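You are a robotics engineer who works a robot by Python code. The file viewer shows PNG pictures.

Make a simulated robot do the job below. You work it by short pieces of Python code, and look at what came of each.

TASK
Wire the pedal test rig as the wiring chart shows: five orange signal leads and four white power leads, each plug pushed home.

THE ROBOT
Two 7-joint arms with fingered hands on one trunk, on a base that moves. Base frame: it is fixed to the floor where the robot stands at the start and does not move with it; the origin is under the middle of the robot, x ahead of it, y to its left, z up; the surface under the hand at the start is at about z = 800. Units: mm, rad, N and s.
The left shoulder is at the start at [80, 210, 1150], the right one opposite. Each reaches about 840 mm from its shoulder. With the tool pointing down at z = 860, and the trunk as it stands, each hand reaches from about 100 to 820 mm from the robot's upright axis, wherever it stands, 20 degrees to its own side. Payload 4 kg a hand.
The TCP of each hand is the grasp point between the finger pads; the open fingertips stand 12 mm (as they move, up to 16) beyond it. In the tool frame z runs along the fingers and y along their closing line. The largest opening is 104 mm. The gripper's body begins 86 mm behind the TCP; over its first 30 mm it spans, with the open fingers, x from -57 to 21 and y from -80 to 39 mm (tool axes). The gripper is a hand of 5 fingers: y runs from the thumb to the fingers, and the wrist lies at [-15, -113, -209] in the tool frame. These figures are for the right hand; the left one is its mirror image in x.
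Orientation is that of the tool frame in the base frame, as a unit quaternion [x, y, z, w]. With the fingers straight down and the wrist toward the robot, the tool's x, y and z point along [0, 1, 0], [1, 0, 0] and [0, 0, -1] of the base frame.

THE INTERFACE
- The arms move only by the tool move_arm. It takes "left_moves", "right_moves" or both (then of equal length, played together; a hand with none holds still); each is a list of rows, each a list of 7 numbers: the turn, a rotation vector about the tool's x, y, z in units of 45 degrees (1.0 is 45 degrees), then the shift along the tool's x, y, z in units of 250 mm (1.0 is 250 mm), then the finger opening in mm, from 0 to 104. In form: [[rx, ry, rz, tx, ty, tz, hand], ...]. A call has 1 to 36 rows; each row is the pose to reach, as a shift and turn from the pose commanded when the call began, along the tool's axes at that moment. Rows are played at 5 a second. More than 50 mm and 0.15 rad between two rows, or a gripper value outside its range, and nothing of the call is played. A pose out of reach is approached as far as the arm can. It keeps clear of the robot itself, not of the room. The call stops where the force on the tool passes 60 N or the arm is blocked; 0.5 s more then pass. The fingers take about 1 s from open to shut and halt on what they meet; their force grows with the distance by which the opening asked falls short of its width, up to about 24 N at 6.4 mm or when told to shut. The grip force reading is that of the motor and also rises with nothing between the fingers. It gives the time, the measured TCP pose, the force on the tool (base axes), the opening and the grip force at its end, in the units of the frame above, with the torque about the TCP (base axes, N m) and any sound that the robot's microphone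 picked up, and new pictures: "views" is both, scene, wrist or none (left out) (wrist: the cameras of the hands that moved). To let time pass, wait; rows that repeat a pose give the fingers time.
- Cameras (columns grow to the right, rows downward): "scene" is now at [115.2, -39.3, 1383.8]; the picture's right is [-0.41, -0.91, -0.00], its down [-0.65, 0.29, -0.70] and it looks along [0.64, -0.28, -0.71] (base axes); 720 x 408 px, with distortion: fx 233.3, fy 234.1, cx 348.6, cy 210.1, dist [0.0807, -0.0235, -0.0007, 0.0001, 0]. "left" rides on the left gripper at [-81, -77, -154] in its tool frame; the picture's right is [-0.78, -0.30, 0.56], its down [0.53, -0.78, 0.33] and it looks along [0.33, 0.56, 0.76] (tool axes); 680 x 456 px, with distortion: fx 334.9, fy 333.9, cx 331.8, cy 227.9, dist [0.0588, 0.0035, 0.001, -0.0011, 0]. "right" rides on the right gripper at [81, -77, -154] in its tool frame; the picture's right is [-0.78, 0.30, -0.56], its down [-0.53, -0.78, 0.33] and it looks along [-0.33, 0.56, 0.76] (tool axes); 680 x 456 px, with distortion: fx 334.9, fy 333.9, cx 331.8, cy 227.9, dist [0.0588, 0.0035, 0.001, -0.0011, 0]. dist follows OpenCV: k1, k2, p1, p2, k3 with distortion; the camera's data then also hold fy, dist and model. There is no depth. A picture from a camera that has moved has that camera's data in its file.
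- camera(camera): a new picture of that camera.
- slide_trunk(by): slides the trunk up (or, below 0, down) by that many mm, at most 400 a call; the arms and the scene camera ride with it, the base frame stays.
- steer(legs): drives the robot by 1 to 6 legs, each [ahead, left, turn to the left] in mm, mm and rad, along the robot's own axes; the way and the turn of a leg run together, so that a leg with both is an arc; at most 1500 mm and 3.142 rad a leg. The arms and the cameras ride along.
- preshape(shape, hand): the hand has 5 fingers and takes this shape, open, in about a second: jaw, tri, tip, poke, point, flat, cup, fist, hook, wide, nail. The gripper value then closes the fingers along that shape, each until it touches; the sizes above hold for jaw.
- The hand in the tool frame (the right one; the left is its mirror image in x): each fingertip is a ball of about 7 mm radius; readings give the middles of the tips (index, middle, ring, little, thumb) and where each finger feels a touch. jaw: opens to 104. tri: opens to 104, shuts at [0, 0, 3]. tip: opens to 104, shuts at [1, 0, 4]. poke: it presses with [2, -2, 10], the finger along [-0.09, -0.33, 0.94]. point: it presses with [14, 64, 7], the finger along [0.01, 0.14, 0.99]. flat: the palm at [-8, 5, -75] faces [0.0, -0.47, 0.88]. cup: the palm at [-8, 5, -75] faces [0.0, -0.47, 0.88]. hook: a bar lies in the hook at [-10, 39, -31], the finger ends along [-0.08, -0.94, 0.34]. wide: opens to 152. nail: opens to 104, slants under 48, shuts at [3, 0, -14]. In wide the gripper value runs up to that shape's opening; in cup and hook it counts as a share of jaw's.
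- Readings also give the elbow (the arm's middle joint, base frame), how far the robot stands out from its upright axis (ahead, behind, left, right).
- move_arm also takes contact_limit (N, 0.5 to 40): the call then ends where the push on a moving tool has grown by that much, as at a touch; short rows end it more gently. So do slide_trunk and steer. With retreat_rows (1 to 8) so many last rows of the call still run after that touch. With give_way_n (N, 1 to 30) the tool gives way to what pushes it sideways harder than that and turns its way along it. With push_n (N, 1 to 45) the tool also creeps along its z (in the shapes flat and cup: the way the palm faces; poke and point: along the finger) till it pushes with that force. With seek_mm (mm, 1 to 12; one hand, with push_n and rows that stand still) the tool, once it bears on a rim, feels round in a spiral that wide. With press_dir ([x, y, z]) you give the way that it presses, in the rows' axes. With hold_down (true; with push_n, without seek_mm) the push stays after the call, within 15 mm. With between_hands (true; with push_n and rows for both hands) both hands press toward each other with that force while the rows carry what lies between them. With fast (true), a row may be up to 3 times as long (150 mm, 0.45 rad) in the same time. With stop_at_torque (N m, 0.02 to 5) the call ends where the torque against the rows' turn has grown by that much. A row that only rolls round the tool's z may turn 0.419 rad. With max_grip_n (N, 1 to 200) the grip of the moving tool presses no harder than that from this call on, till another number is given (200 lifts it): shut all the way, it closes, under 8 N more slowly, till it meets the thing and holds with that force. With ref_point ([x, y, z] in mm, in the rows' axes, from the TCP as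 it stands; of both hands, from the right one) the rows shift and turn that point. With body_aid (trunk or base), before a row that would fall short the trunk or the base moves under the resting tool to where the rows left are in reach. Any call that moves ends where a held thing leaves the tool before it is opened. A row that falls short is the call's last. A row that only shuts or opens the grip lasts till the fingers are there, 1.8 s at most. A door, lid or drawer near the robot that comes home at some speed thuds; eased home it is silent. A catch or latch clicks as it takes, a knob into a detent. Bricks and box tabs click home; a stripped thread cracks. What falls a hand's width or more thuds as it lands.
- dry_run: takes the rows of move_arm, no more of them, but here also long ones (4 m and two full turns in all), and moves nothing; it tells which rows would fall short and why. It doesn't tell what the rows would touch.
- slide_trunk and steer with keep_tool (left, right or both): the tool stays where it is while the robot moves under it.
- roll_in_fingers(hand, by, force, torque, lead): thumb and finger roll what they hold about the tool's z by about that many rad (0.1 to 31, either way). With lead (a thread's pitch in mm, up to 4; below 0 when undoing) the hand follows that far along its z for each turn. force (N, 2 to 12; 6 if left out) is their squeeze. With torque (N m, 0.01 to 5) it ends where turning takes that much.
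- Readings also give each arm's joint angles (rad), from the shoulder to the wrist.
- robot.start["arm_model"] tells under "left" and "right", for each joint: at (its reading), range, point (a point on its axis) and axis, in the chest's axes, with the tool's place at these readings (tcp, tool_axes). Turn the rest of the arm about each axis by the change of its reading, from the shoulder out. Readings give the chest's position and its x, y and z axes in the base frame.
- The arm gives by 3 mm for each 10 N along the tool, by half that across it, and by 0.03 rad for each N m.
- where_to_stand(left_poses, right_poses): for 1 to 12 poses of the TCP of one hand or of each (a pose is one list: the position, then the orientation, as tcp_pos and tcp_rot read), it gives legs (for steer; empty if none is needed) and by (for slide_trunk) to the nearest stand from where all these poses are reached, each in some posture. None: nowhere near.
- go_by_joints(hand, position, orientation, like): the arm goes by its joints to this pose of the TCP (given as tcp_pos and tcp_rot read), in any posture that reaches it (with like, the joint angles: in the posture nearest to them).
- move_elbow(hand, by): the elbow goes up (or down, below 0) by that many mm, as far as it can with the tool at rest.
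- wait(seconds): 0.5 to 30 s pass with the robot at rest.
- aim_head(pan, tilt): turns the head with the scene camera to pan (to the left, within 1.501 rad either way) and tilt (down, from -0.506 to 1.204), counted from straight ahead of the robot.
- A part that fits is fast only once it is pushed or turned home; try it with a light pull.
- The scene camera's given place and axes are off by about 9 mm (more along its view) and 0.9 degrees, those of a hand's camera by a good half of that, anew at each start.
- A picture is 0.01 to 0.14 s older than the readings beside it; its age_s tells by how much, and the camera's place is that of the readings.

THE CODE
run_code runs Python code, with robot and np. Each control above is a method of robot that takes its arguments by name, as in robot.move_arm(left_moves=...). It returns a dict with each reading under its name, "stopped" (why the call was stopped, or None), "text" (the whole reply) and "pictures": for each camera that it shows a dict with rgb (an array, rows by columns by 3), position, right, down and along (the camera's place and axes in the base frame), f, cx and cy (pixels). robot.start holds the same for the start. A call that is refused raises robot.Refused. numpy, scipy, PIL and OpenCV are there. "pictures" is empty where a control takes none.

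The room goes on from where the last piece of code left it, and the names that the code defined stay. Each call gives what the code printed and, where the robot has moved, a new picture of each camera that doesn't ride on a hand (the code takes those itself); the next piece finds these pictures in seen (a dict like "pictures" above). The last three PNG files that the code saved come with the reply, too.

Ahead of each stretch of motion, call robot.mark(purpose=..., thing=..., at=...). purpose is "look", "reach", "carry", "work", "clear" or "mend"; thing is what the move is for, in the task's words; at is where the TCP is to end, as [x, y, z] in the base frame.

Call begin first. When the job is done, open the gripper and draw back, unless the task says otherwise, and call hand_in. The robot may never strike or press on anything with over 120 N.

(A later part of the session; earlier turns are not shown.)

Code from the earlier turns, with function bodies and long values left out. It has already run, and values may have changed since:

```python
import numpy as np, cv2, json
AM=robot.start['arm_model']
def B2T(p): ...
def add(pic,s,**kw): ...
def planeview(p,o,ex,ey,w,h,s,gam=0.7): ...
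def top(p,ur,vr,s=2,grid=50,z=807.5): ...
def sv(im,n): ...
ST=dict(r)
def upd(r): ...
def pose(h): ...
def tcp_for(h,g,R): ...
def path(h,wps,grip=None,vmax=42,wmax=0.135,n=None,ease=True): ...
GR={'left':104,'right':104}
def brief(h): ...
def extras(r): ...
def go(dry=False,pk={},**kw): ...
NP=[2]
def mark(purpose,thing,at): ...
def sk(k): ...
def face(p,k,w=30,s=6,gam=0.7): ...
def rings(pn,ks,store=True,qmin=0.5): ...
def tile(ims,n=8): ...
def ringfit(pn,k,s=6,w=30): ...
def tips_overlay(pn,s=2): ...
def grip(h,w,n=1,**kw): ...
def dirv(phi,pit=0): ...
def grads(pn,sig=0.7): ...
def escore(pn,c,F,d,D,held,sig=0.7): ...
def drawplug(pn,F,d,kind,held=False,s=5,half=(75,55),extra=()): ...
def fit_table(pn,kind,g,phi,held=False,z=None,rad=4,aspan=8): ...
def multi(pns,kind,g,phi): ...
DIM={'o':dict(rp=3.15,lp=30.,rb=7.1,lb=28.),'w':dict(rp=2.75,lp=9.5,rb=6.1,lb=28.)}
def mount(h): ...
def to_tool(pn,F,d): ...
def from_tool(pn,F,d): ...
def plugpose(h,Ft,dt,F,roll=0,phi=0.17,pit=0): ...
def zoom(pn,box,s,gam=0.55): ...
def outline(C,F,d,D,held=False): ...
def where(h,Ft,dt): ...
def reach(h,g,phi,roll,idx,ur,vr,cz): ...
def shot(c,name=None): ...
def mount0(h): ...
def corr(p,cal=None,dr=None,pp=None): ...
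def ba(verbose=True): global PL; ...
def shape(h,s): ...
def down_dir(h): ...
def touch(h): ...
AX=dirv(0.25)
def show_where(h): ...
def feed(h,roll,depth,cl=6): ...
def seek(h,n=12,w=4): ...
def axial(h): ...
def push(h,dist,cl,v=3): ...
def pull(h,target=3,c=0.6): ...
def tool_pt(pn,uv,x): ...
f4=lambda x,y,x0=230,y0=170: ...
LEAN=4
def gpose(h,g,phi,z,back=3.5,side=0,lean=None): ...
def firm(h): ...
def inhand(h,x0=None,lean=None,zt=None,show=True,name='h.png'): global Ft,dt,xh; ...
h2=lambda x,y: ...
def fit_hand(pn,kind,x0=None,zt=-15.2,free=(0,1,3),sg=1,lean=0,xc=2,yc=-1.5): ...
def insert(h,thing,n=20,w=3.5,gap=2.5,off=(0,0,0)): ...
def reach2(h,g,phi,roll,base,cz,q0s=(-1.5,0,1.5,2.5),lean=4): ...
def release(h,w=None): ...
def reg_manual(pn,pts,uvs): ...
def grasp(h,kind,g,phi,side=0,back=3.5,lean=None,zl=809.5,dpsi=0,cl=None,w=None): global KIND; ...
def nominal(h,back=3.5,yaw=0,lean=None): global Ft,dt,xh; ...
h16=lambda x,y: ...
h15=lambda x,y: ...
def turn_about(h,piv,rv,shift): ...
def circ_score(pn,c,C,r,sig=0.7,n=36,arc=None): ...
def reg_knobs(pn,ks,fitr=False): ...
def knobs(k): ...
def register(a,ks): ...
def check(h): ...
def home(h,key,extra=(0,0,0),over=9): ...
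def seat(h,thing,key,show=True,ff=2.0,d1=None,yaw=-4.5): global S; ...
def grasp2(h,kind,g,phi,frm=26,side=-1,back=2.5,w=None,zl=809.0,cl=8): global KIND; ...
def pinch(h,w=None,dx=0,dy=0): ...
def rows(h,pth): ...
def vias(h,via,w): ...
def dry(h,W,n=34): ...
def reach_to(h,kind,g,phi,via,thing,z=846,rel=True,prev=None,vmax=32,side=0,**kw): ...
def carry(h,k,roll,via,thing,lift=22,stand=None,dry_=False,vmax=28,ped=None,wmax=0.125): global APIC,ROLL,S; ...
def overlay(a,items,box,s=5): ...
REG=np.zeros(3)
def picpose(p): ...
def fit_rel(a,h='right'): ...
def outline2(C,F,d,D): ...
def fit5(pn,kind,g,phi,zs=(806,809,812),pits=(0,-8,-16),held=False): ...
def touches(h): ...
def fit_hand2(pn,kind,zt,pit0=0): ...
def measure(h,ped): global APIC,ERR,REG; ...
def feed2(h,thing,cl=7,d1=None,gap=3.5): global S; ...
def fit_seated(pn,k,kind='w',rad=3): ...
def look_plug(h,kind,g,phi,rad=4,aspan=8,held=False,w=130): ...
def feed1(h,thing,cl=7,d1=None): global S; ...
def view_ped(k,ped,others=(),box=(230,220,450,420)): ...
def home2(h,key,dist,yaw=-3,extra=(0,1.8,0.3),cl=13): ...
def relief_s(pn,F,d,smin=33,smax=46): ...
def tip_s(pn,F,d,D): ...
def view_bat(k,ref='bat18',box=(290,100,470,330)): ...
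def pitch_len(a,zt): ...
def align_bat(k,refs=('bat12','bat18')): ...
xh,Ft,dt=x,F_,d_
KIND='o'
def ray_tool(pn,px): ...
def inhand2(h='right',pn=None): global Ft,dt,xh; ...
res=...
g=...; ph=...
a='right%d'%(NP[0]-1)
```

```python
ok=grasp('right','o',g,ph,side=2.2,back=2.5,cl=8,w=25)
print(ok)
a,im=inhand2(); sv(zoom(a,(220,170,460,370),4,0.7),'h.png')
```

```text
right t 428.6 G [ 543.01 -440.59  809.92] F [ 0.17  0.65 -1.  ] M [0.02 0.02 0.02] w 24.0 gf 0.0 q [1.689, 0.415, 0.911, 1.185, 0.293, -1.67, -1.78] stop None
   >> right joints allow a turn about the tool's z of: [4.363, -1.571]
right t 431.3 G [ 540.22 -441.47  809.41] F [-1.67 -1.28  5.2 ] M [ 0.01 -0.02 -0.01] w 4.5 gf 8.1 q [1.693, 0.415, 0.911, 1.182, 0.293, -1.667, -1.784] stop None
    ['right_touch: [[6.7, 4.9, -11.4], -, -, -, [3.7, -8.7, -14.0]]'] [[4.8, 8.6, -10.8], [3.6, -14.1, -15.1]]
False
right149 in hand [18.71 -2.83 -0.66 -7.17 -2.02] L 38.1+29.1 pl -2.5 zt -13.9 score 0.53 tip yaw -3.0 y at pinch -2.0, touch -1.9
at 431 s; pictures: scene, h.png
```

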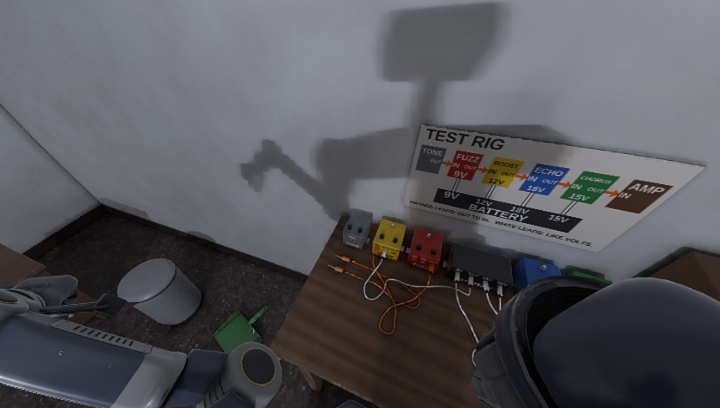

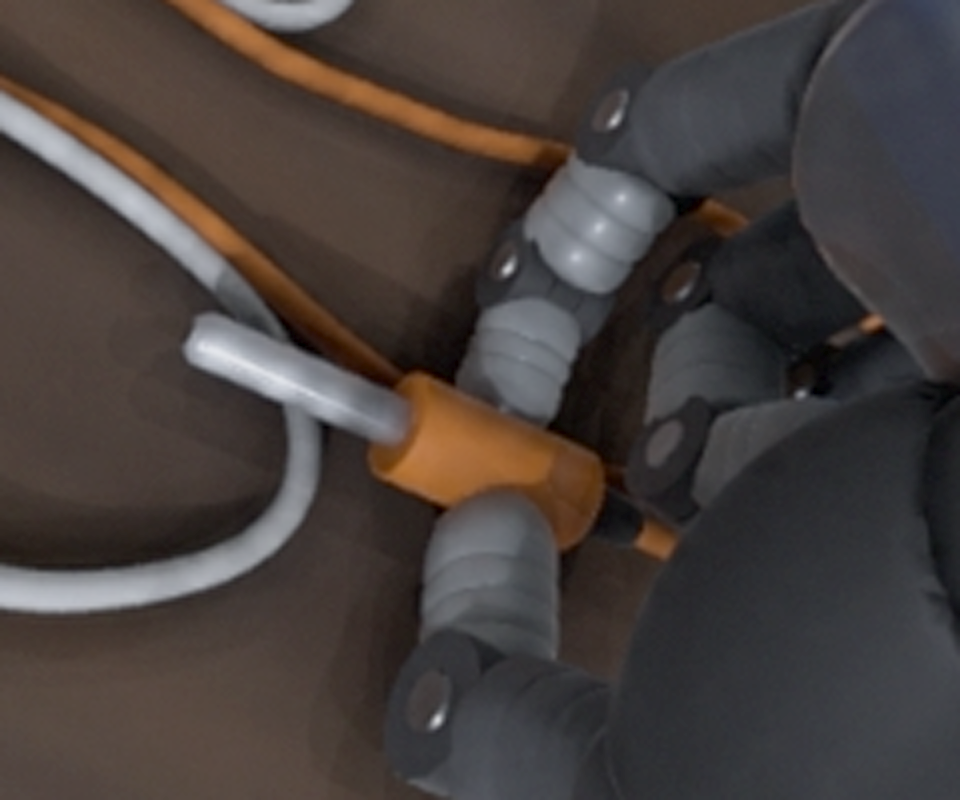

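```python
mark("mend","orange signal lead (Echo OUT to Chorus IN), second plug",pose('right')[0]+[-22,-8,-2])
p0,R0=pose('right')
r=go(right=[(p0+[-3,-2,8],R0,0),(p0+[-18,-8,8],R0,0),(p0+[-23,-10,0.5],R0,0)],pk=dict(vmax=8))
grip('right',22)
g,ph=look_plug('right','o',np.array([517,-447.5]),100,held=True,rad=6)
```

```text
right t 433.3 G [ 518.32 -449.61  811.01] F [0.22 0.87 4.1 ] M [-0.01 -0.    0.03] w 3.5 gf 8.0 q [1.716, 0.492, 1.045, 1.143, 0.166, -1.71, -1.899] stop None
   >> right_touch: [[6.4, 3.9, -11.9], -, -, -, [4.3, -9.8, -13.4]] | right joints allow a turn about the tool's z of: [0.873, -1.396]
right t 434.6 G [ 517.98 -451.24  807.62] F [-0.85  0.12 -0.4 ] M [ 0.03 -0.03 -0.01] w 23.0 gf 0.1 q [1.717, 0.49, 1.044, 1.14, 0.164, -1.705, -1.899] stop None
   >> left_mean force: [-0.18, 0.14, 0.09] | right_mean force: [0.17, 0.47, 1.12] | right joints allow a turn about the tool's z of: [0.873, -1.396]
   tips [[1.5, 19.0, -14.3], [2.7, -19.0, -15.5]]
right150 plug [ 515.46 -446.45  806.8 ] phi 105.8 score 0.57 off [ 0.37 -0.87 -0.  ]
at 435 s; pictures: scene, a.png
```

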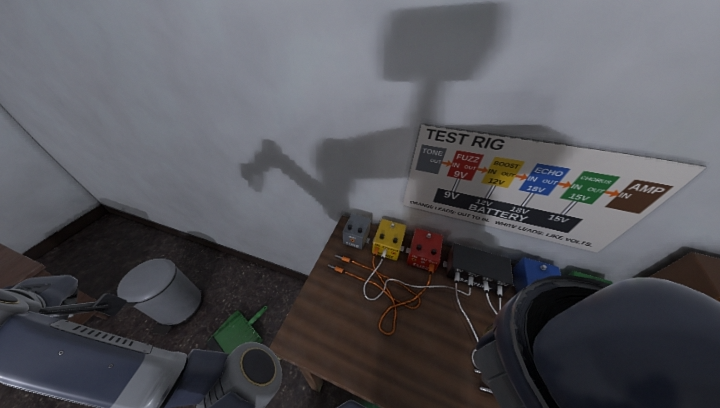

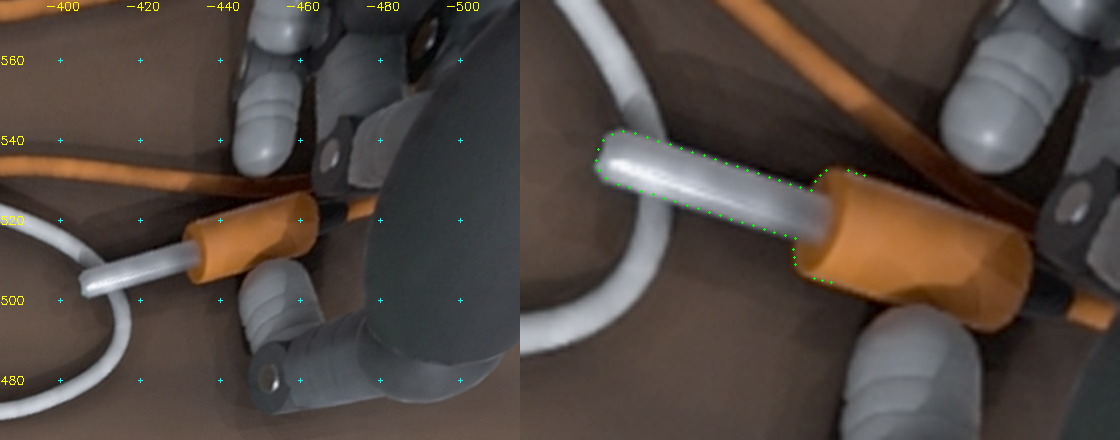

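```python
W=[gpose('right',g,102,812.3,2.5,0)+(22,)]
go(right=W,pk=dict(vmax=4,wmax=0.06))
r=upd(robot.move_arm(right_moves=[[0,0,0,0,0,0,0]]*2,max_grip_n=6)); GR['right']=0; brief('right'); print(touch('right'))
p0,R0=pose('right')
r=go(right=[(p0+[-6,-1,2],R0,0),(p0+[-22,-6,2],R0,0),(p0+[-27,-7,0],R0,0)],pk=dict(vmax=8))
grip('right',21)
g,ph=look_plug('right','o',g[:2]+[-27,-7],103,held=True,rad=6)
```

```text
right t 435.9 G [ 516.8  -449.03  812.02] F [-0.08  0.39 -0.1 ] M [-0.01 -0.    0.01] w 23.0 gf 0.0 q [1.737, 0.545, 1.049, 1.098, 0.066, -1.773, -2.032] stop None
   >> right joints allow a turn about the tool's z of: [2.269, -1.222]
right t 437.6 G [ 516.81 -449.    812.32] F [-0.9  -0.09  0.4 ] M [ 0.02 -0.04  0.01] w 8.2 gf 6.2 q [1.737, 0.545, 1.049, 1.1, 0.066, -1.775, -2.03] stop None
['right_touch: [[-0.4, 5.1, -8.8], -, -, -, [2.6, -8.7, -8.9]]']
right t 439.3 G [ 490.28 -455.46  811.72] F [0.1  0.02 1.1 ] M [-0.02  0.01 -0.01] w 8.1 gf 6.2 q [1.812, 0.588, 1.094, 1.061, -0.019, -1.796, -2.117] stop None
   >> right_touch: [[0.4, 4.6, -8.2], -, -, -, [1.6, -7.7, -9.1]] | right joints allow a turn about the tool's z of: [2.269, -0.524]
right t 440.6 G [ 490.2  -455.19  811.42] F [-0.06 -0.22 -0.4 ] M [0.   0.   0.02] w 20.2 gf 0.1 q [1.81, 0.588, 1.094, 1.063, -0.019, -1.794, -2.117] stop None
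   >> left_mean force: [0.13, 0.25, -0.05] | right_mean force: [-0.08, 0.02, 0.27] | right joints allow a turn about the tool's z of: [2.269, -0.524]
   tips [[3.6, 17.9, -12.3], [1.9, -18.2, -15.8]]
right151 plug [ 488.75 -450.05  806.8 ] phi 123.3 score 0.55 off [-0.87 -1.33  0.  ]
at 441 s; pictures: scene, a.png
```

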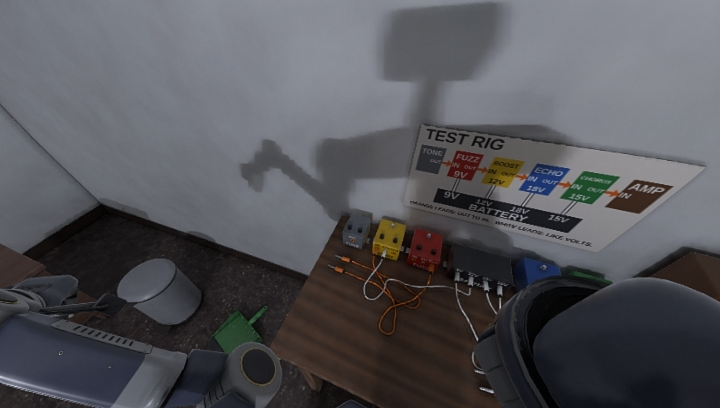

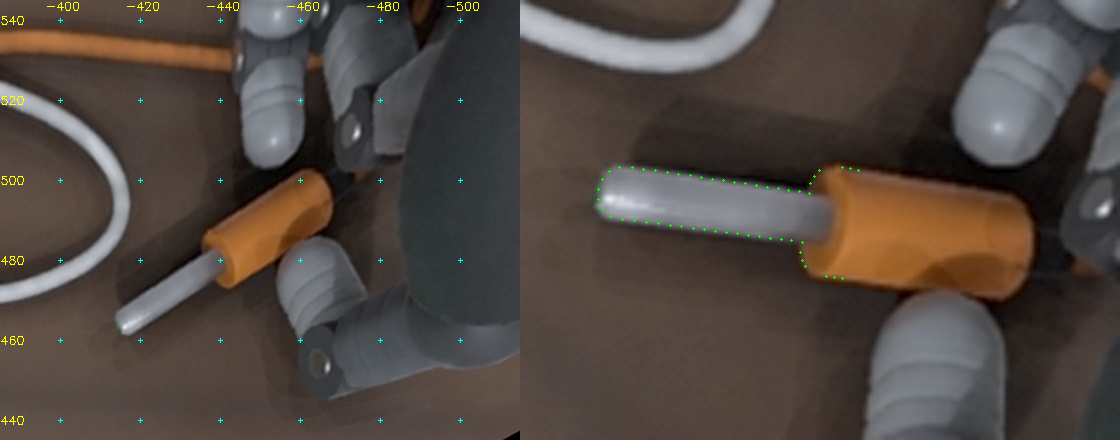

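```python
W=[gpose('right',g,121,809.5,2.3,0)+(23,)]
if dry('right',W):
    go(right=W,pk=dict(vmax=4,wmax=0.09))
    ok=pinch('right',23)
    if ok: firm('right')
    a,im=inhand2(); sv(im,'h.png')
    via=[(540,-430,880,85,0),(650,-415,890,35,12),(735,-410,868,6,23)]
    carry('right','echo_out',25,via,"x",dry_=True,stand=42)
```

```text
5 rows: every row is in reach
right fingertips at the last pose, as now bent (base frame): [[401.0, -539.0, 810.0], [385.0, -559.0, 844.0], [387.0, -576.0, 852.0], [390.0, -588.0, 859.0], [366.0, -552.0, 811.0]]
right t 442.3 G [ 489.37 -451.45  808.82] F [ 0.11 -0.49 -0.1 ] M [ 0.04  0.02 -0.02] w 22.2 gf 0.0 q [1.841, 0.689, 1.115, 0.922, -0.253, -1.855, -2.398] stop None
   >> right joints allow a turn about the tool's z of: [2.618, -0.698]
right t 444.8 G [ 488.28 -452.63  806.82] F [0.26 0.67 3.5 ] M [ 0.    0.   -0.03] w 9.2 gf 7.8 q [1.852, 0.691, 1.112, 0.904, -0.255, -1.843, -2.398] stop None
    ['right_touch: [[4.1, 6.6, -12.7], -, -, -, [3.3, -7.4, -14.7]]'] [[3.6, 10.4, -13.2], [3.5, -13.5, -15.3]]
right t 445.6 G [ 488.7  -452.23  807.02] F [-0.51 -0.01  3.2 ] M [-0.02 -0.02 -0.04] w 7.1 gf 24.3 q [1.85, 0.689, 1.112, 0.906, -0.253, -1.843, -2.396] stop None
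    ['right_touch: [[3.7, 6.5, -12.5], -, -, -, [3.5, -8.3, -15.1]]'] [[3.9, 8.8, -13.4], [1.6, -13.0, -16.1]]
right152 in hand [17.99 -0.65  0.   -4.72  0.  ] L 38.7+29.7 pl -0.2 zt -14.6 score 0.56 tip yaw -6.0 y at pinch -0.7, touch -0.9
22 rows to play
20 rows: every row is in reach
right fingertips at the last pose, as now bent (base frame): [[690.0, -576.0, 837.0], [673.0, -580.0, 881.0], [658.0, -576.0, 888.0], [646.0, -573.0, 893.0], [693.0, -557.0, 848.0]]
at 446 s; pictures: scene, h.png
```

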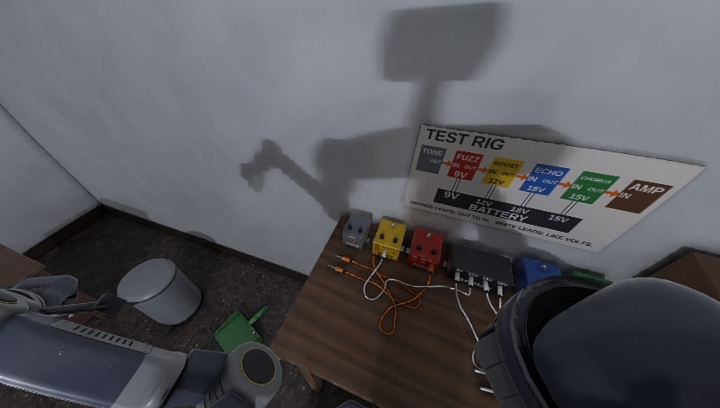

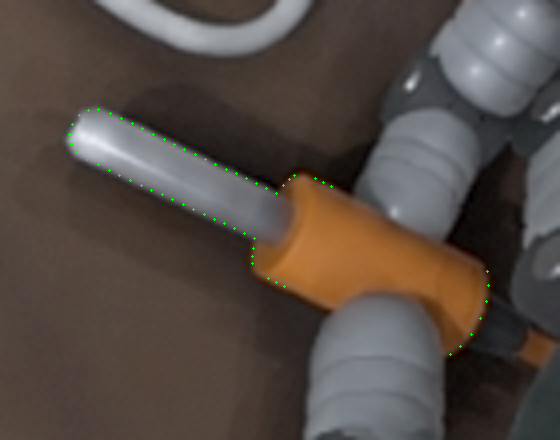

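```python
ok=carry('right','echo_out',25,via,"orange signal lead, plug for Echo OUT",ped=['echo_v'],stand=42)
if ok:
    a=APIC; F,dd=from_tool(a,Ft,dt)
    for k,kk in (('echo_v','w'),('cho_in','o')):
        x,s,e2,los=fit_seated(a,k,kk); print(k,x,s,e2,'REG on e2 %.2f'%(REG@e2))
    sv(overlay(a,[(sk('echo_v')+REG,AX,'w',(0,255,0)),(sk('cho_in')+REG,AX,'o',(0,255,0)),(sk('echo_out')+REG-AX*42,AX,'o',(0,255,255))],(180,110,440,380),4),'a.png')
```

```text
22 rows to play
20 rows: every row is in reach
right fingertips at the last pose, as now bent (base frame): [[690.0, -576.0, 837.0], [673.0, -580.0, 881.0], [658.0, -576.0, 888.0], [646.0, -573.0, 893.0], [693.0, -557.0, 848.0]]
right t 450.4 G [ 744.55 -409.07  841.89] F [-0.46  0.72 -0.1 ] M [0.01 0.01 0.01] w 5.7 gf 23.8 q [0.859, 1.103, 1.787, 1.147, -1.251, -0.995, 0.353] stop None
   >> right_touch: [[4.2, 5.2, -13.4], -, -, -, [3.7, -7.8, -14.3]] | right joints allow a turn about the tool's z of: [1.047, -2.094]
right153 in hand [18.87 -1.57 -0.36 -3.6  -1.09] L 38.3+29.5 pl -1.4 zt -14.6 score 0.35 tip yaw -2.7 y at pinch -1.9, touch -1.3
   F-S [-41.02  -0.83  -0.01] yaw -1.3 pitch 0.7
   reg [-0.58 -1.69  0.79] score 0.24 2 knobs
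   camera-reading [ 0.68 -1.15 -0.71] ERR [-1.26 -0.55  1.5 ]
echo_v [0.79 2.15] 0.5385618891465984 [ 0.   -0.98 -0.18] REG on e2 1.52
cho_in [ 0.93 -1.57] 0.42718180097674646 [-0.    0.92 -0.4 ] REG on e2 -1.87
at 450 s; pictures: scene, r.png, a.png
```

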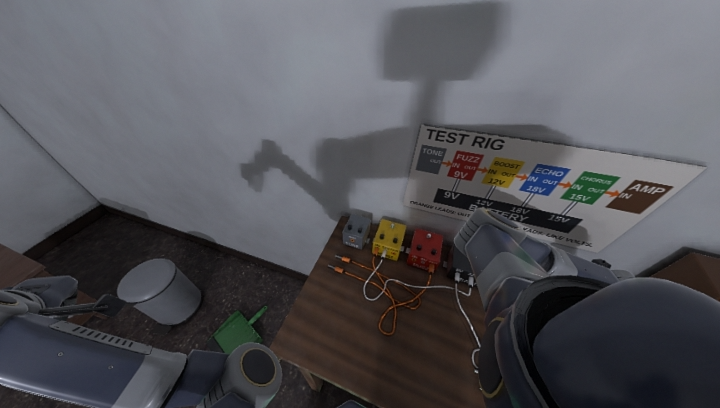

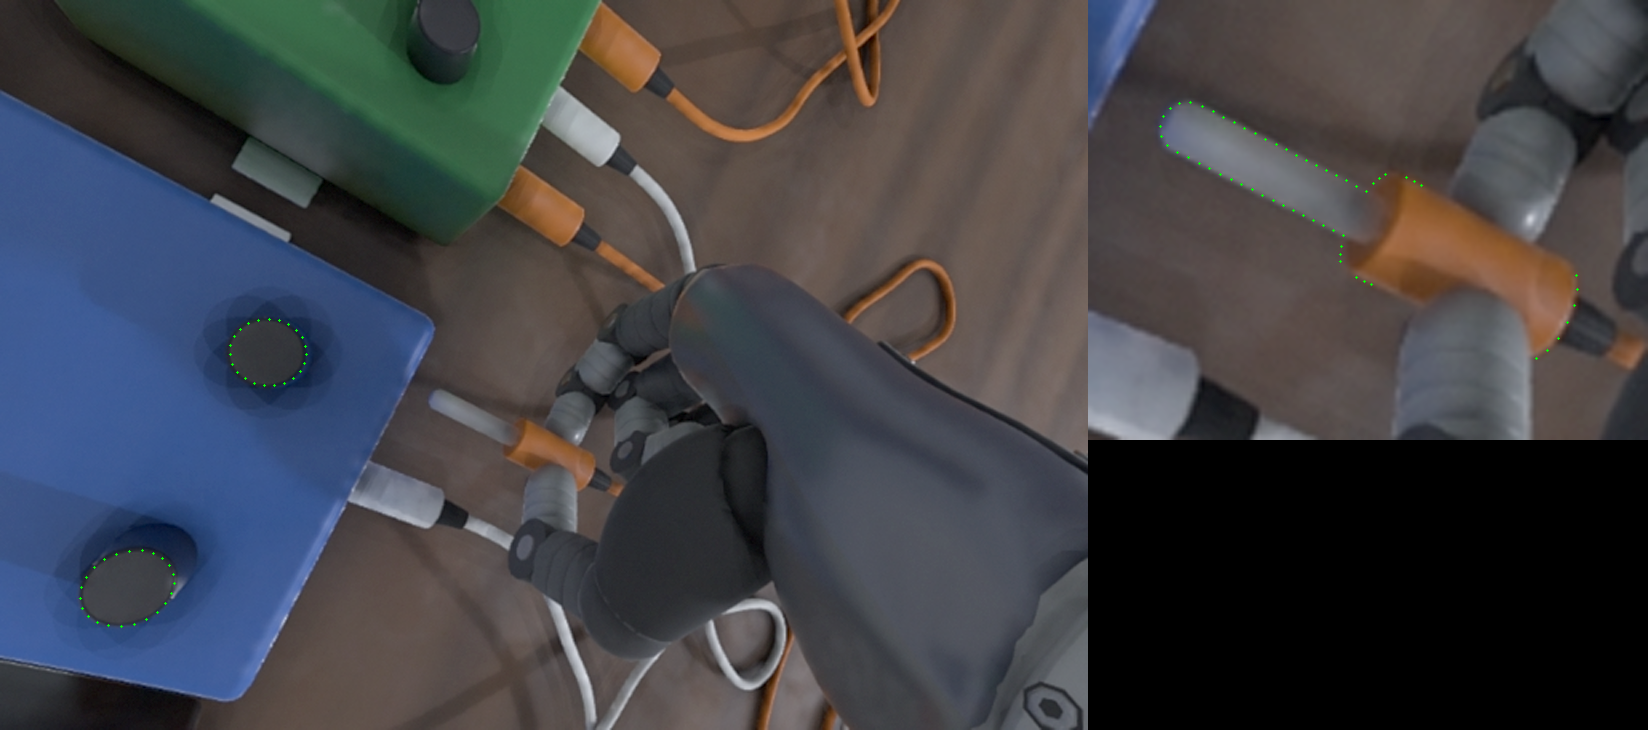

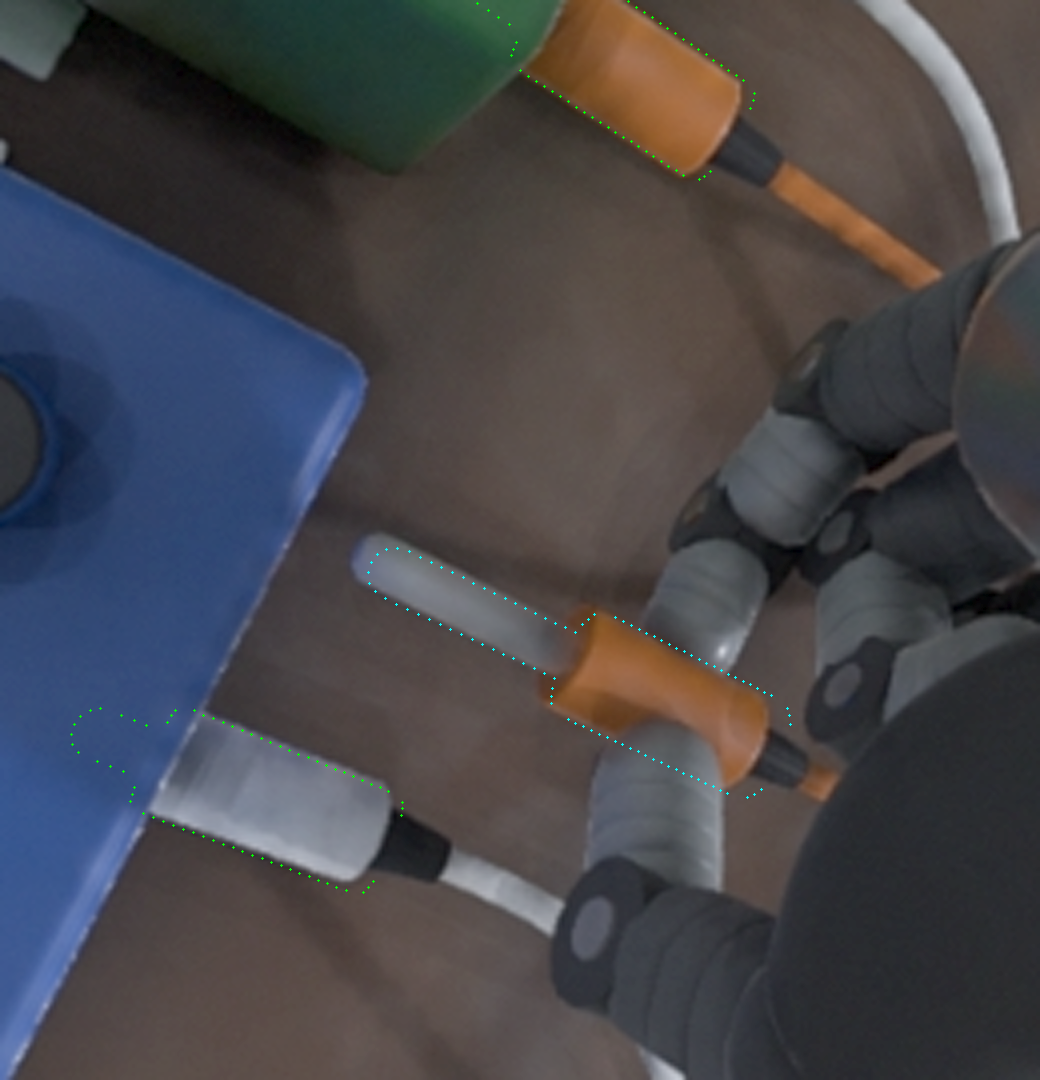

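```python
ERR=np.array([0,-0.75,1.1])
depth,r=feed1('right',"orange signal lead, plug into Echo OUT",cl=8)
if depth>8 and not r['stopped']:
    sn=home2('right','echo_out',23.5,yaw=-3.5,extra=(0,1.0,0.3),cl=17)
view_ped('echo_out',['echo_v'],['echo_v','cho_in'],box=(230,160,450,400))
```

```text
right t 452.7 G [ 771.54 -408.35  841.88] F [-3.54 -0.66  0.4 ] M [-0.01 -0.05  0.  ] w 5.8 gf 23.8 q [0.883, 1.105, 1.735, 1.037, -1.307, -1.007, 0.452] stop None
   >> right_touch: [[4.3, 5.2, -12.2], -, -, -, [2.7, -7.8, -13.9]] | right joints allow a turn about the tool's z of: [0.873, -2.094]
   F-S [-14.02   0.99  -1.31] yaw -0.2 pitch 0.1
   depth 15.4
right t 454.7 G [ 788.69 -408.15  842.94] F [-14.04  -0.38   1.3 ] M [-0.01 -0.2  -0.05] w 5.8 gf 23.9 q [0.911, 1.107, 1.696, 0.939, -1.365, -1.028, 0.611] stop None
   >> right_touch: [[2.7, 4.9, -12.7], -, -, -, [1.7, -8.3, -14.0]] | right joints allow a turn about the tool's z of: [0.698, -2.094] | heard: snap
   F-S [ 3.11  0.1  -0.42] yaw -3.5 pitch -0.4
SNAP
right t 455.9 G [ 787.14 -408.36  843.55] F [ 3.71 -2.47 -1.3 ] M [ 0.05 -0.04  0.06] w 5.9 gf 23.9 q [0.894, 1.107, 1.705, 0.981, -1.335, -1.026, 0.569] stop None
   >> right_touch: [[3.4, 4.8, -13.1], -, -, -, [2.7, -7.4, -13.9]] | right joints allow a turn about the tool's z of: [0.873, -2.094]
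   F-S [1.56 0.02 0.34] yaw -3.1 pitch 0.0
   pull 3.7 N
   reg [-0.28 -0.83  1.71] score 0.29 2 knobs
   F-S by picture [ 1.31 -0.21 -0.45]
at 456 s; pictures: scene, a.png
```

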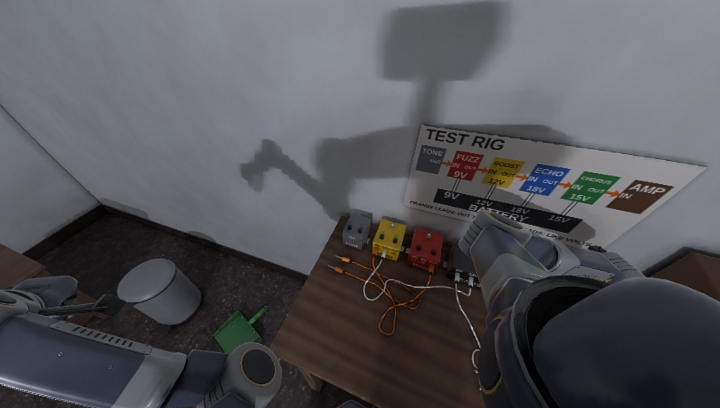

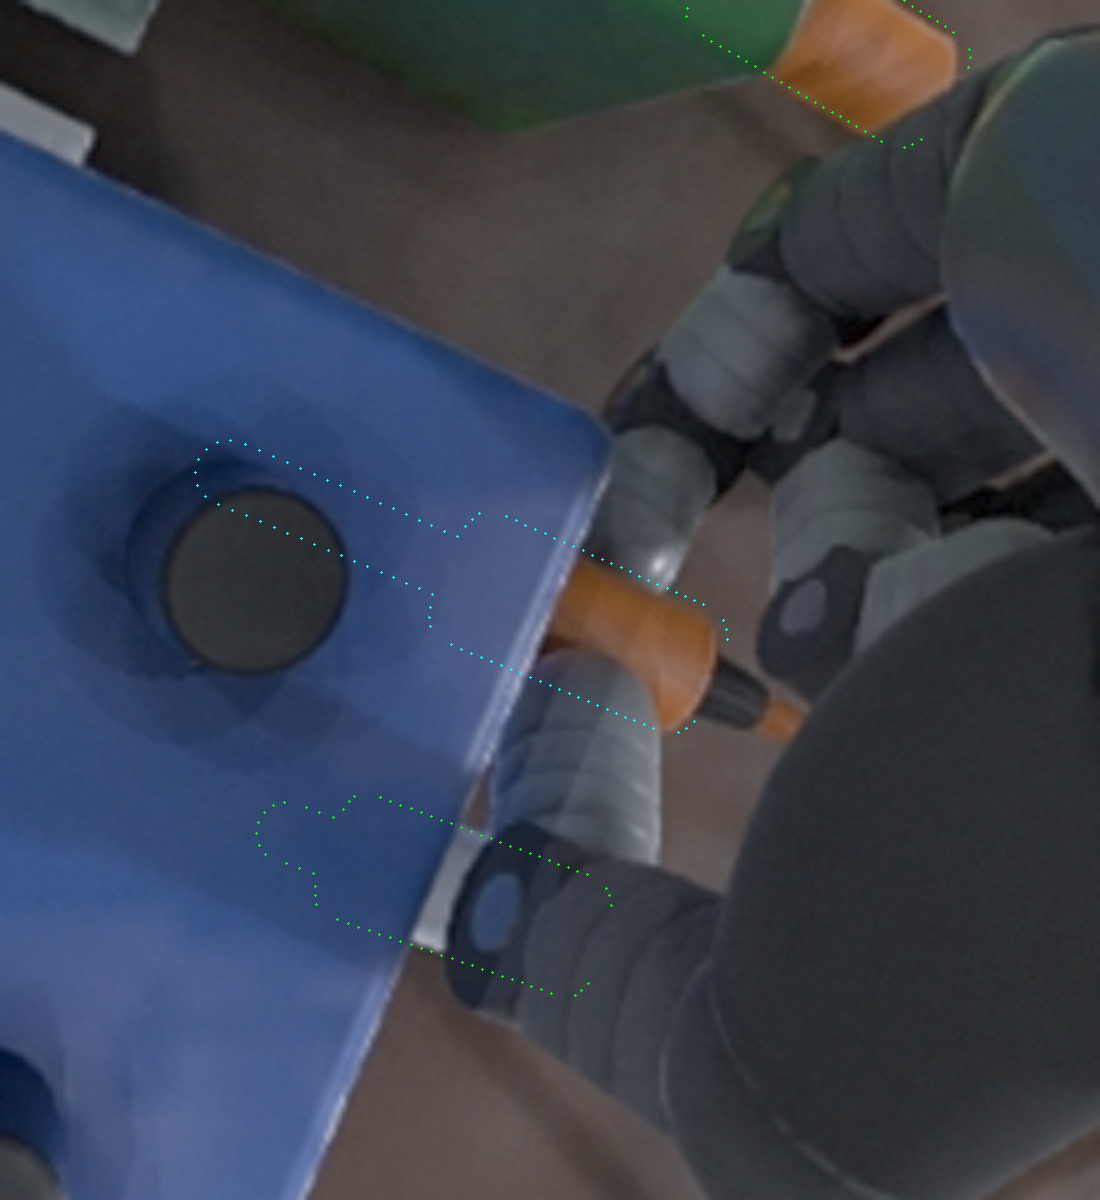

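```python
res=reach_to('right','w',(525,-315),102,[(700,-390,890,25,12),(590,-345,880,72,0)],"white power lead (Fuzz 9V), second plug",z=850,prev="plug in Echo OUT",vmax=32,rad=12,aspan=20,w=160)
if res: g,ph=res
a='right%d'%(NP[0]-1); sv(zoom(a,(0,0,680,456),2,0.7),'b.png')
```

```text
18 rows: every row is in reach
right fingertips at the last pose, as now bent (base frame): [[455.0, -419.0, 805.0], [444.0, -434.0, 851.0], [441.0, -450.0, 855.0], [439.0, -463.0, 860.0], [433.0, -419.0, 808.0]]
right t 457.2 G [ 784.6  -406.77  843.44] F [ 0.57 -0.29  0.  ] M [-0.02  0.04  0.  ] w 21.0 gf 0.0 q [0.894, 1.105, 1.705, 0.983, -1.339, -1.03, 0.569] stop None
   >> left_mean force: [0.15, 0.14, 0.12] | right_mean force: [1.1, -0.95, -0.43] | right joints allow a turn about the tool's z of: [0.873, -2.094]
   tips [[1.7, 18.4, -13.1], [3.0, -17.9, -15.4]]
right t 461.2 G [ 523.63 -316.95  850.11] F [ 0.94  0.41 -0.1 ] M [ 0.02 -0.02  0.01] w 20.8 gf 0.0 q [0.689, 0.291, 1.876, 1.7, 0.309, -1.909, -1.876] stop None
   >> right joints allow a turn about the tool's z of: [2.094, -0.175]
right155 plug [ 527.71 -316.23  806.  ] phi 93.8 score 0.65 off [-1.21 -1.59 -0.  ]
at 461 s; pictures: scene, a.png, b.png
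```

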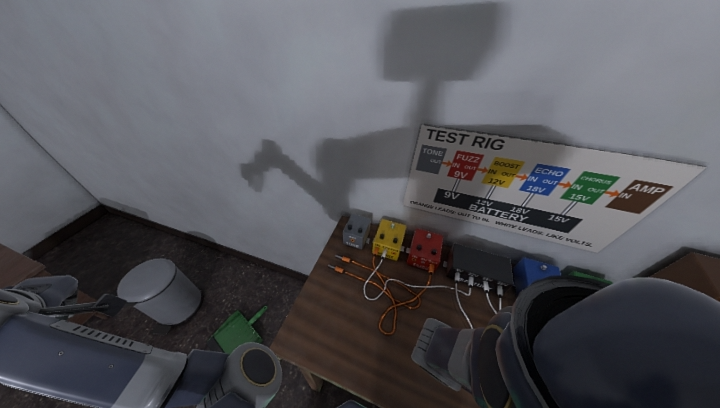

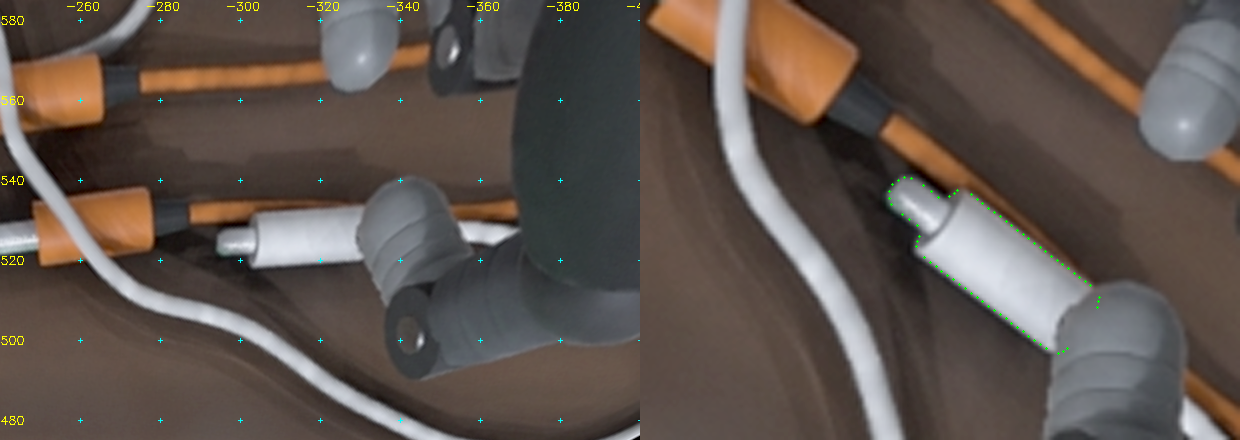

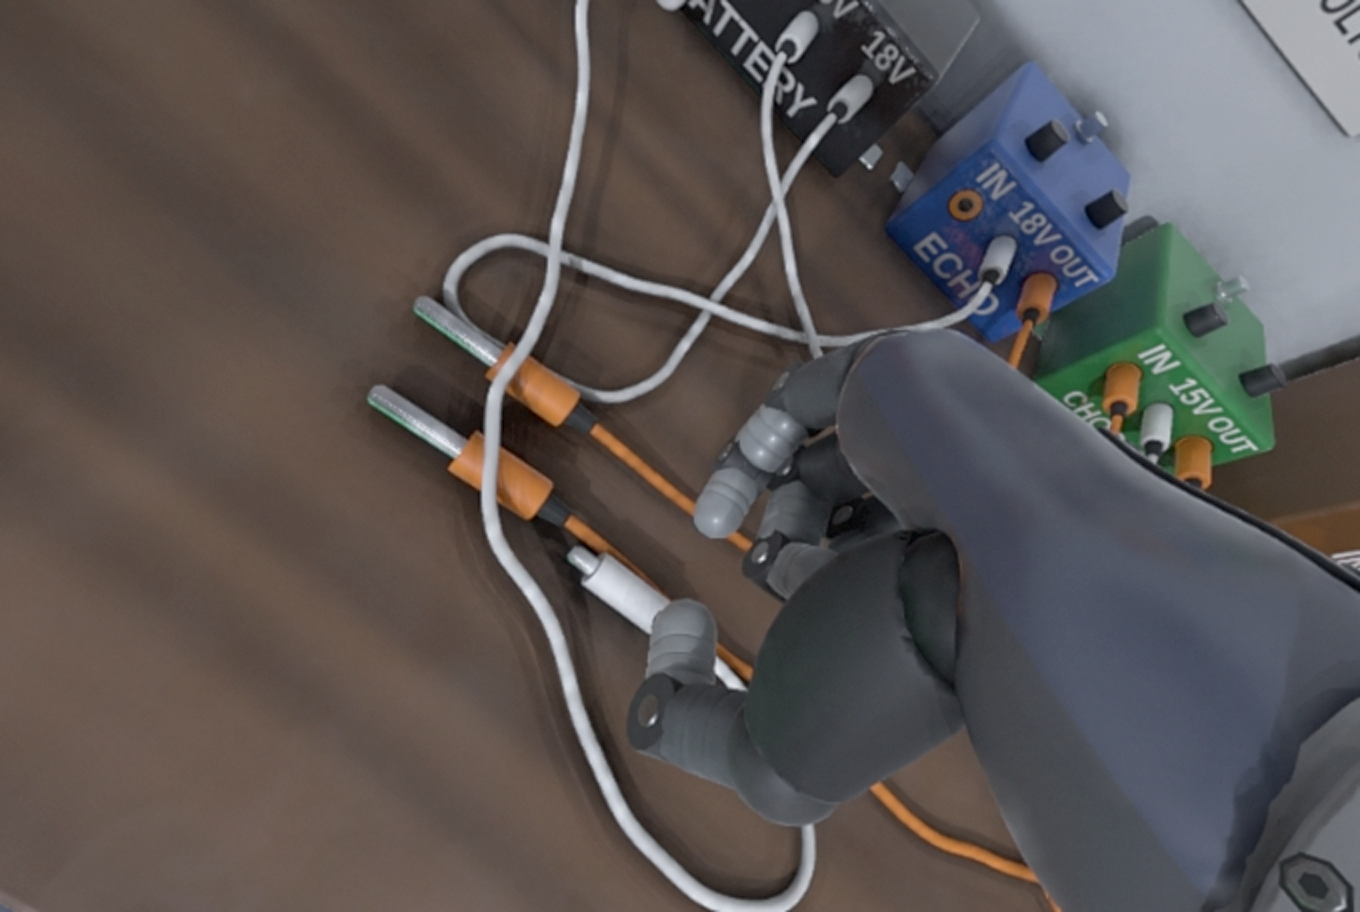

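```python
KIND='w'
W=[gpose('right',g,ph,824,2.5,0)+(19,),gpose('right',g,ph,811.2,2.5,0)+(19,)]
r=go(right=W,pk=dict(vmax=10),contact_limit=4)
r=upd(robot.move_arm(right_moves=[[0,0,0,0,0,0,0]]*2,max_grip_n=8)); GR['right']=0; brief('right'); print(touch('right'),np.array(ST['right_fingertips'])[[0,4]].tolist())
a,im=inhand2(); sv(zoom(a,(220,170,460,370),4,0.7),'h.png')
```

```text
right t 463.3 G [ 529.14 -318.45  810.32] F [-0.15  0.68 -0.1 ] M [ 0.03  0.03 -0.02] w 19.9 gf 0.0 q [0.627, 0.354, 2.044, 1.613, 0.267, -1.742, -1.892] stop None
   >> right joints allow a turn about the tool's z of: [1.92, -0.698]
right t 464.8 G [ 527.8  -318.85  810.92] F [-0.65  0.17  2.8 ] M [-0.02  0.02  0.01] w 3.0 gf 7.9 q [0.627, 0.354, 2.042, 1.614, 0.267, -1.744, -1.89] stop None
['right_touch: [[3.4, 1.9, -10.5], -, -, -, [2.4, -8.9, -9.1]]'] [[3.7, 7.6, -12.3], [3.1, -15.2, -14.1]]
right156 in hand [17.62 -3.82 -0.38 -3.85 -1.24] L 38.1+8.7 pl -1.5 zt -11.8 score 0.57 tip yaw -1.5 y at pinch -4.1, touch -3.5
at 465 s; pictures: scene, h.png
```

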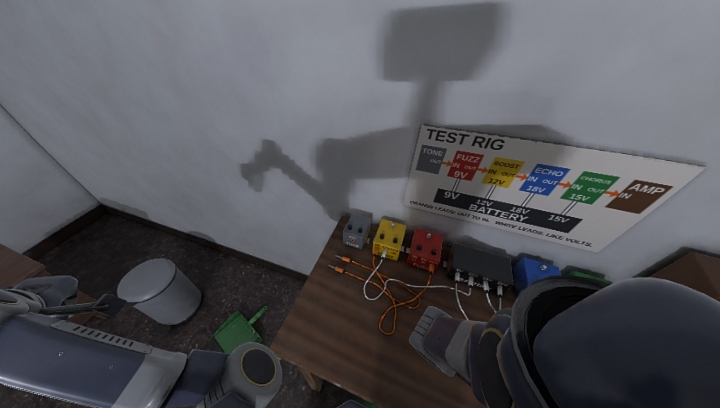

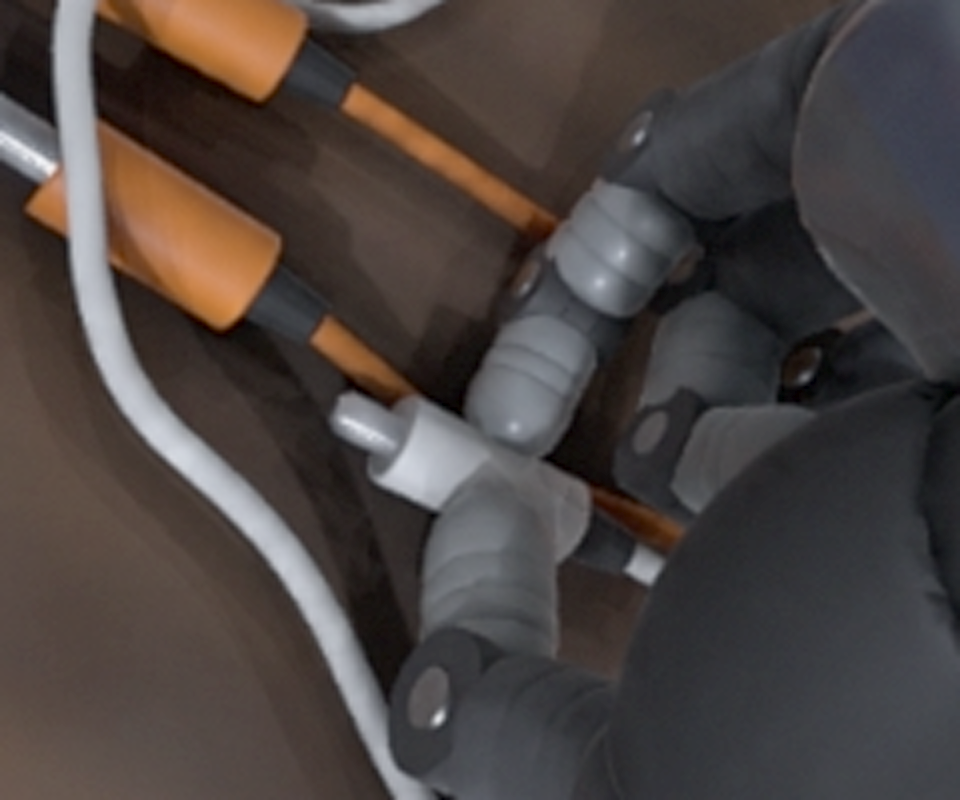

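```python
mark("carry","white power lead, plug for Fuzz 9V",gpose('right',(590,-140),65,806)[0])
p0,R0=pose('right')
r=go(right=[(p0+[-1,0,10],R0,0),(p0+[-2,8,27],R0,0)],pk=dict(vmax=10))
a=shot('right'); sv(zoom(a,(120,120,480,420),3,0.7),'h.png')
```

```text
right t 466.7 G [ 527.37 -310.24  838.22] F [ 0.43 -0.11  0.1 ] M [ 0.01  0.01 -0.04] w 1.7 gf 7.9 q [0.59, 0.382, 2.077, 1.723, 0.255, -1.826, -1.871] stop None
   >> right_touch: [[1.3, 1.7, -7.6], -, -, -, [2.5, -9.5, -8.4]] | right joints allow a turn about the tool's z of: [1.92, -0.524]
at 467 s; pictures: scene, h.png
```

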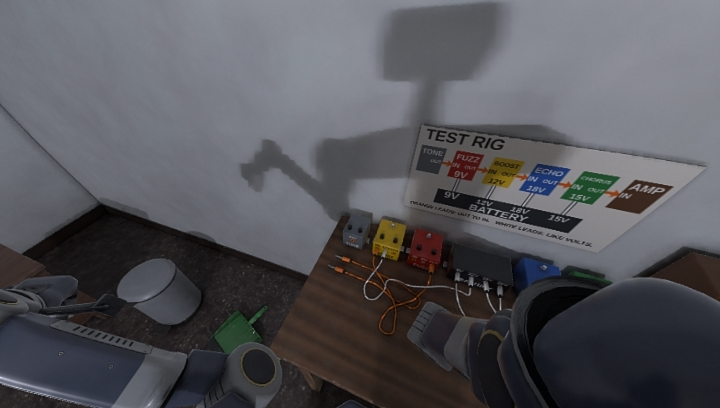

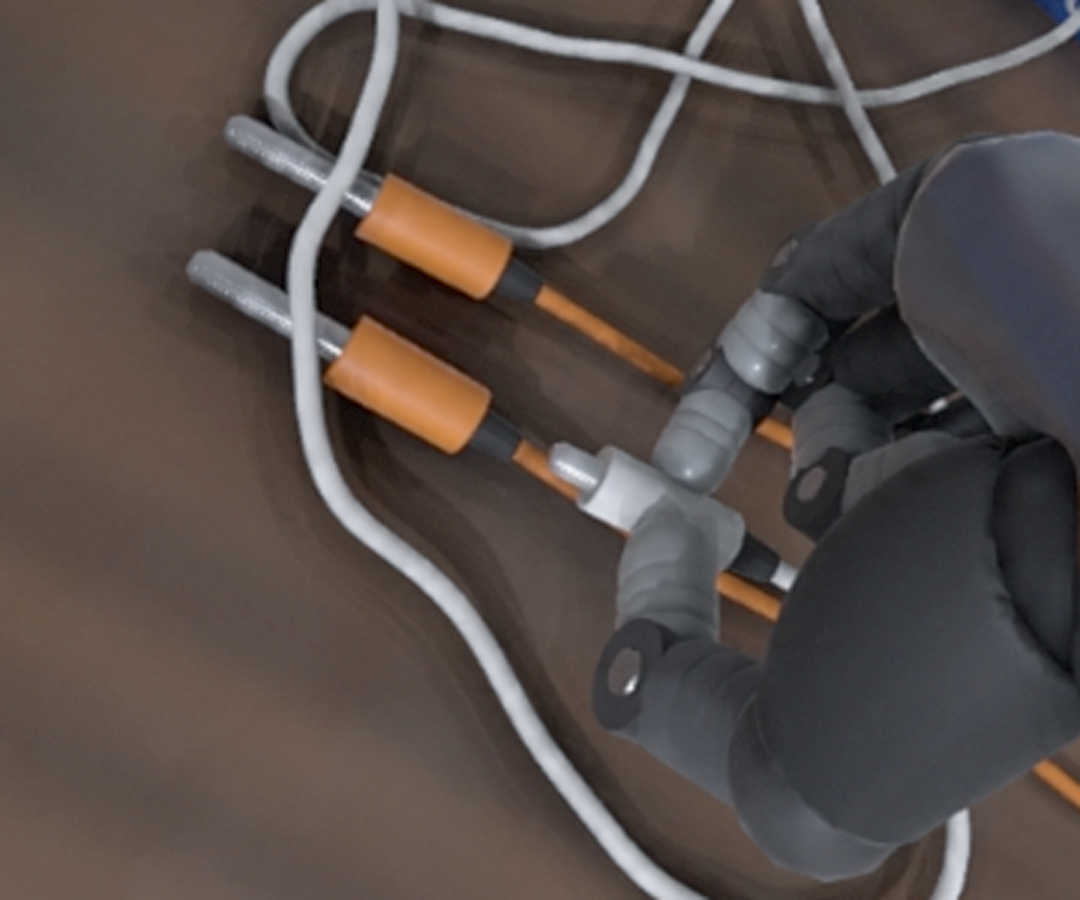

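```python
W=[gpose('right',(535,-235),88,839,0)+(0,),gpose('right',(560,-160),74,830,0)+(0,),gpose('right',(570,-135),70,814,0)+(0,)]
if dry('right',W+[gpose('right',(570,-135),70,806,0)+(0,)]):
    r=go(right=W,pk=dict(vmax=20))
    print(touch('right'))
    a=shot('right'); sv(zoom(a,(120,120,480,420),3,0.7),'h.png')
```

```text
7 rows: right hand would fall short: row 4, 5, 6, 7 (row 4: joint 3 at its end (1 is at the shoulder); short by 28.0 mm and 0.087 rad; another posture of the arm reaches the last pose; with body_aid the robot looks for a place from which the rows are in reach)
right fingertips at the last pose, as now bent (base frame): [[536.0, -256.0, 804.0], [520.0, -264.0, 850.0], [508.0, -277.0, 855.0], [502.0, -288.0, 860.0], [518.0, -246.0, 806.0]]
at 467 s; pictures: scene
```

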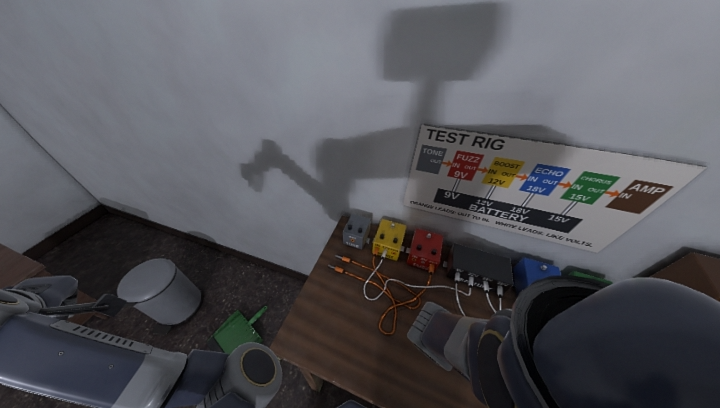

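```python
print(B2T(ST['right_elbow']), AM['right']['range'])
def tryW(pts):
    W=[gpose('right',p[:2],p[3],p[2],0)+(0,) for p in pts]; print(pts); return dry('right',W)
import io,contextlib
def q_dry(h,W):
    with contextlib.redirect_stdout(io.StringIO()) as f: ok=dry(h,W)
    return ok,f.getvalue().split('\n')[0][:170]
for pts in ([(490,-285,836,94),(470,-275,806,94)],[(560,-250,842,60),(600,-140,830,35),(610,-125,806,30)],[(600,-260,845,65),(660,-140,840,25),(660,-120,806,20)],[(535,-250,839,70),(540,-170,830,50),(545,-160,806,45)]):
    W=[gpose('right',p[:2],p[3],p[2],0)+(0,) for p in pts]; print(pts,q_dry('right',W))
    p=pts[-1]; W2=W+[gpose('right',p[:2],p[3],830,0)+(0,)]+[plugpose('right',Ft,dt,sk('fuzz_v')+[-60,0,25],-22)+(0,),plugpose('right',Ft,dt,sk('fuzz_v')+[8,0,0],-26)+(0,)]
    print('    on to the Fuzz',q_dry('right',W2))
```

```text
[ 518.18  -67.11 1027.1 ] [[-1.8675, 1.8675], [-1.15192, 2.16421], [-2.56563, 2.56563], [0.03491, 2.56563], [-2.86234, 2.86234], [-2.00713, 2.00713], [-3.00197, 3.00197]]
[(490, -285, 836, 94), (470, -275, 806, 94)] (True, '4 rows: every row is in reach')
    on to the Fuzz (False, '19 rows: right hand would fall short: row 7, 8, 9, 10, 11, 12, 13, 14, 15, 16, 17, 18, 19 (row 7: joint 3 at its end (1 is at the shoulder); short by 23.0 mm and 0.122 ra')
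[(560, -250, 842, 60), (600, -140, 830, 35), (610, -125, 806, 30)] (False, '10 rows: right hand would fall short: row 5, 6, 7, 8, 9, 10 (row 5: joint 3 at its end (1 is at the shoulder); short by 5.0 mm and 0.035 rad; another posture of the arm r')
    on to the Fuzz (False, '18 rows: right hand would fall short: row 6, 7, 8, 9, 10, 11, 12, 13, 14, 15, 16, 17, 18 (row 6: joint 3 at its end (1 is at the shoulder); short by 27.0 mm and 0.14 rad;')
[(600, -260, 845, 65), (660, -140, 840, 25), (660, -120, 806, 20)] (True, '12 rows: every row is in reach')
    on to the Fuzz (True, '18 rows: every row is in reach')
[(535, -250, 839, 70), (540, -170, 830, 50), (545, -160, 806, 45)] (False, '9 rows: right hand would fall short: row 5, 6, 7, 8, 9 (row 5: joint 3 at its end (1 is at the shoulder); short by 16.0 mm and 0.087 rad; another posture of the arm reach')
    on to the Fuzz (False, '17 rows: right hand would fall short: row 4, 5, 6, 7, 8, 9, 10, 11, 12, 13, 14, 15, 16, 17 (row 4: joint 3 at its end (1 is at the shoulder); short by 3.0 mm and 0.017 ra')
at 467 s; pictures: scene
```

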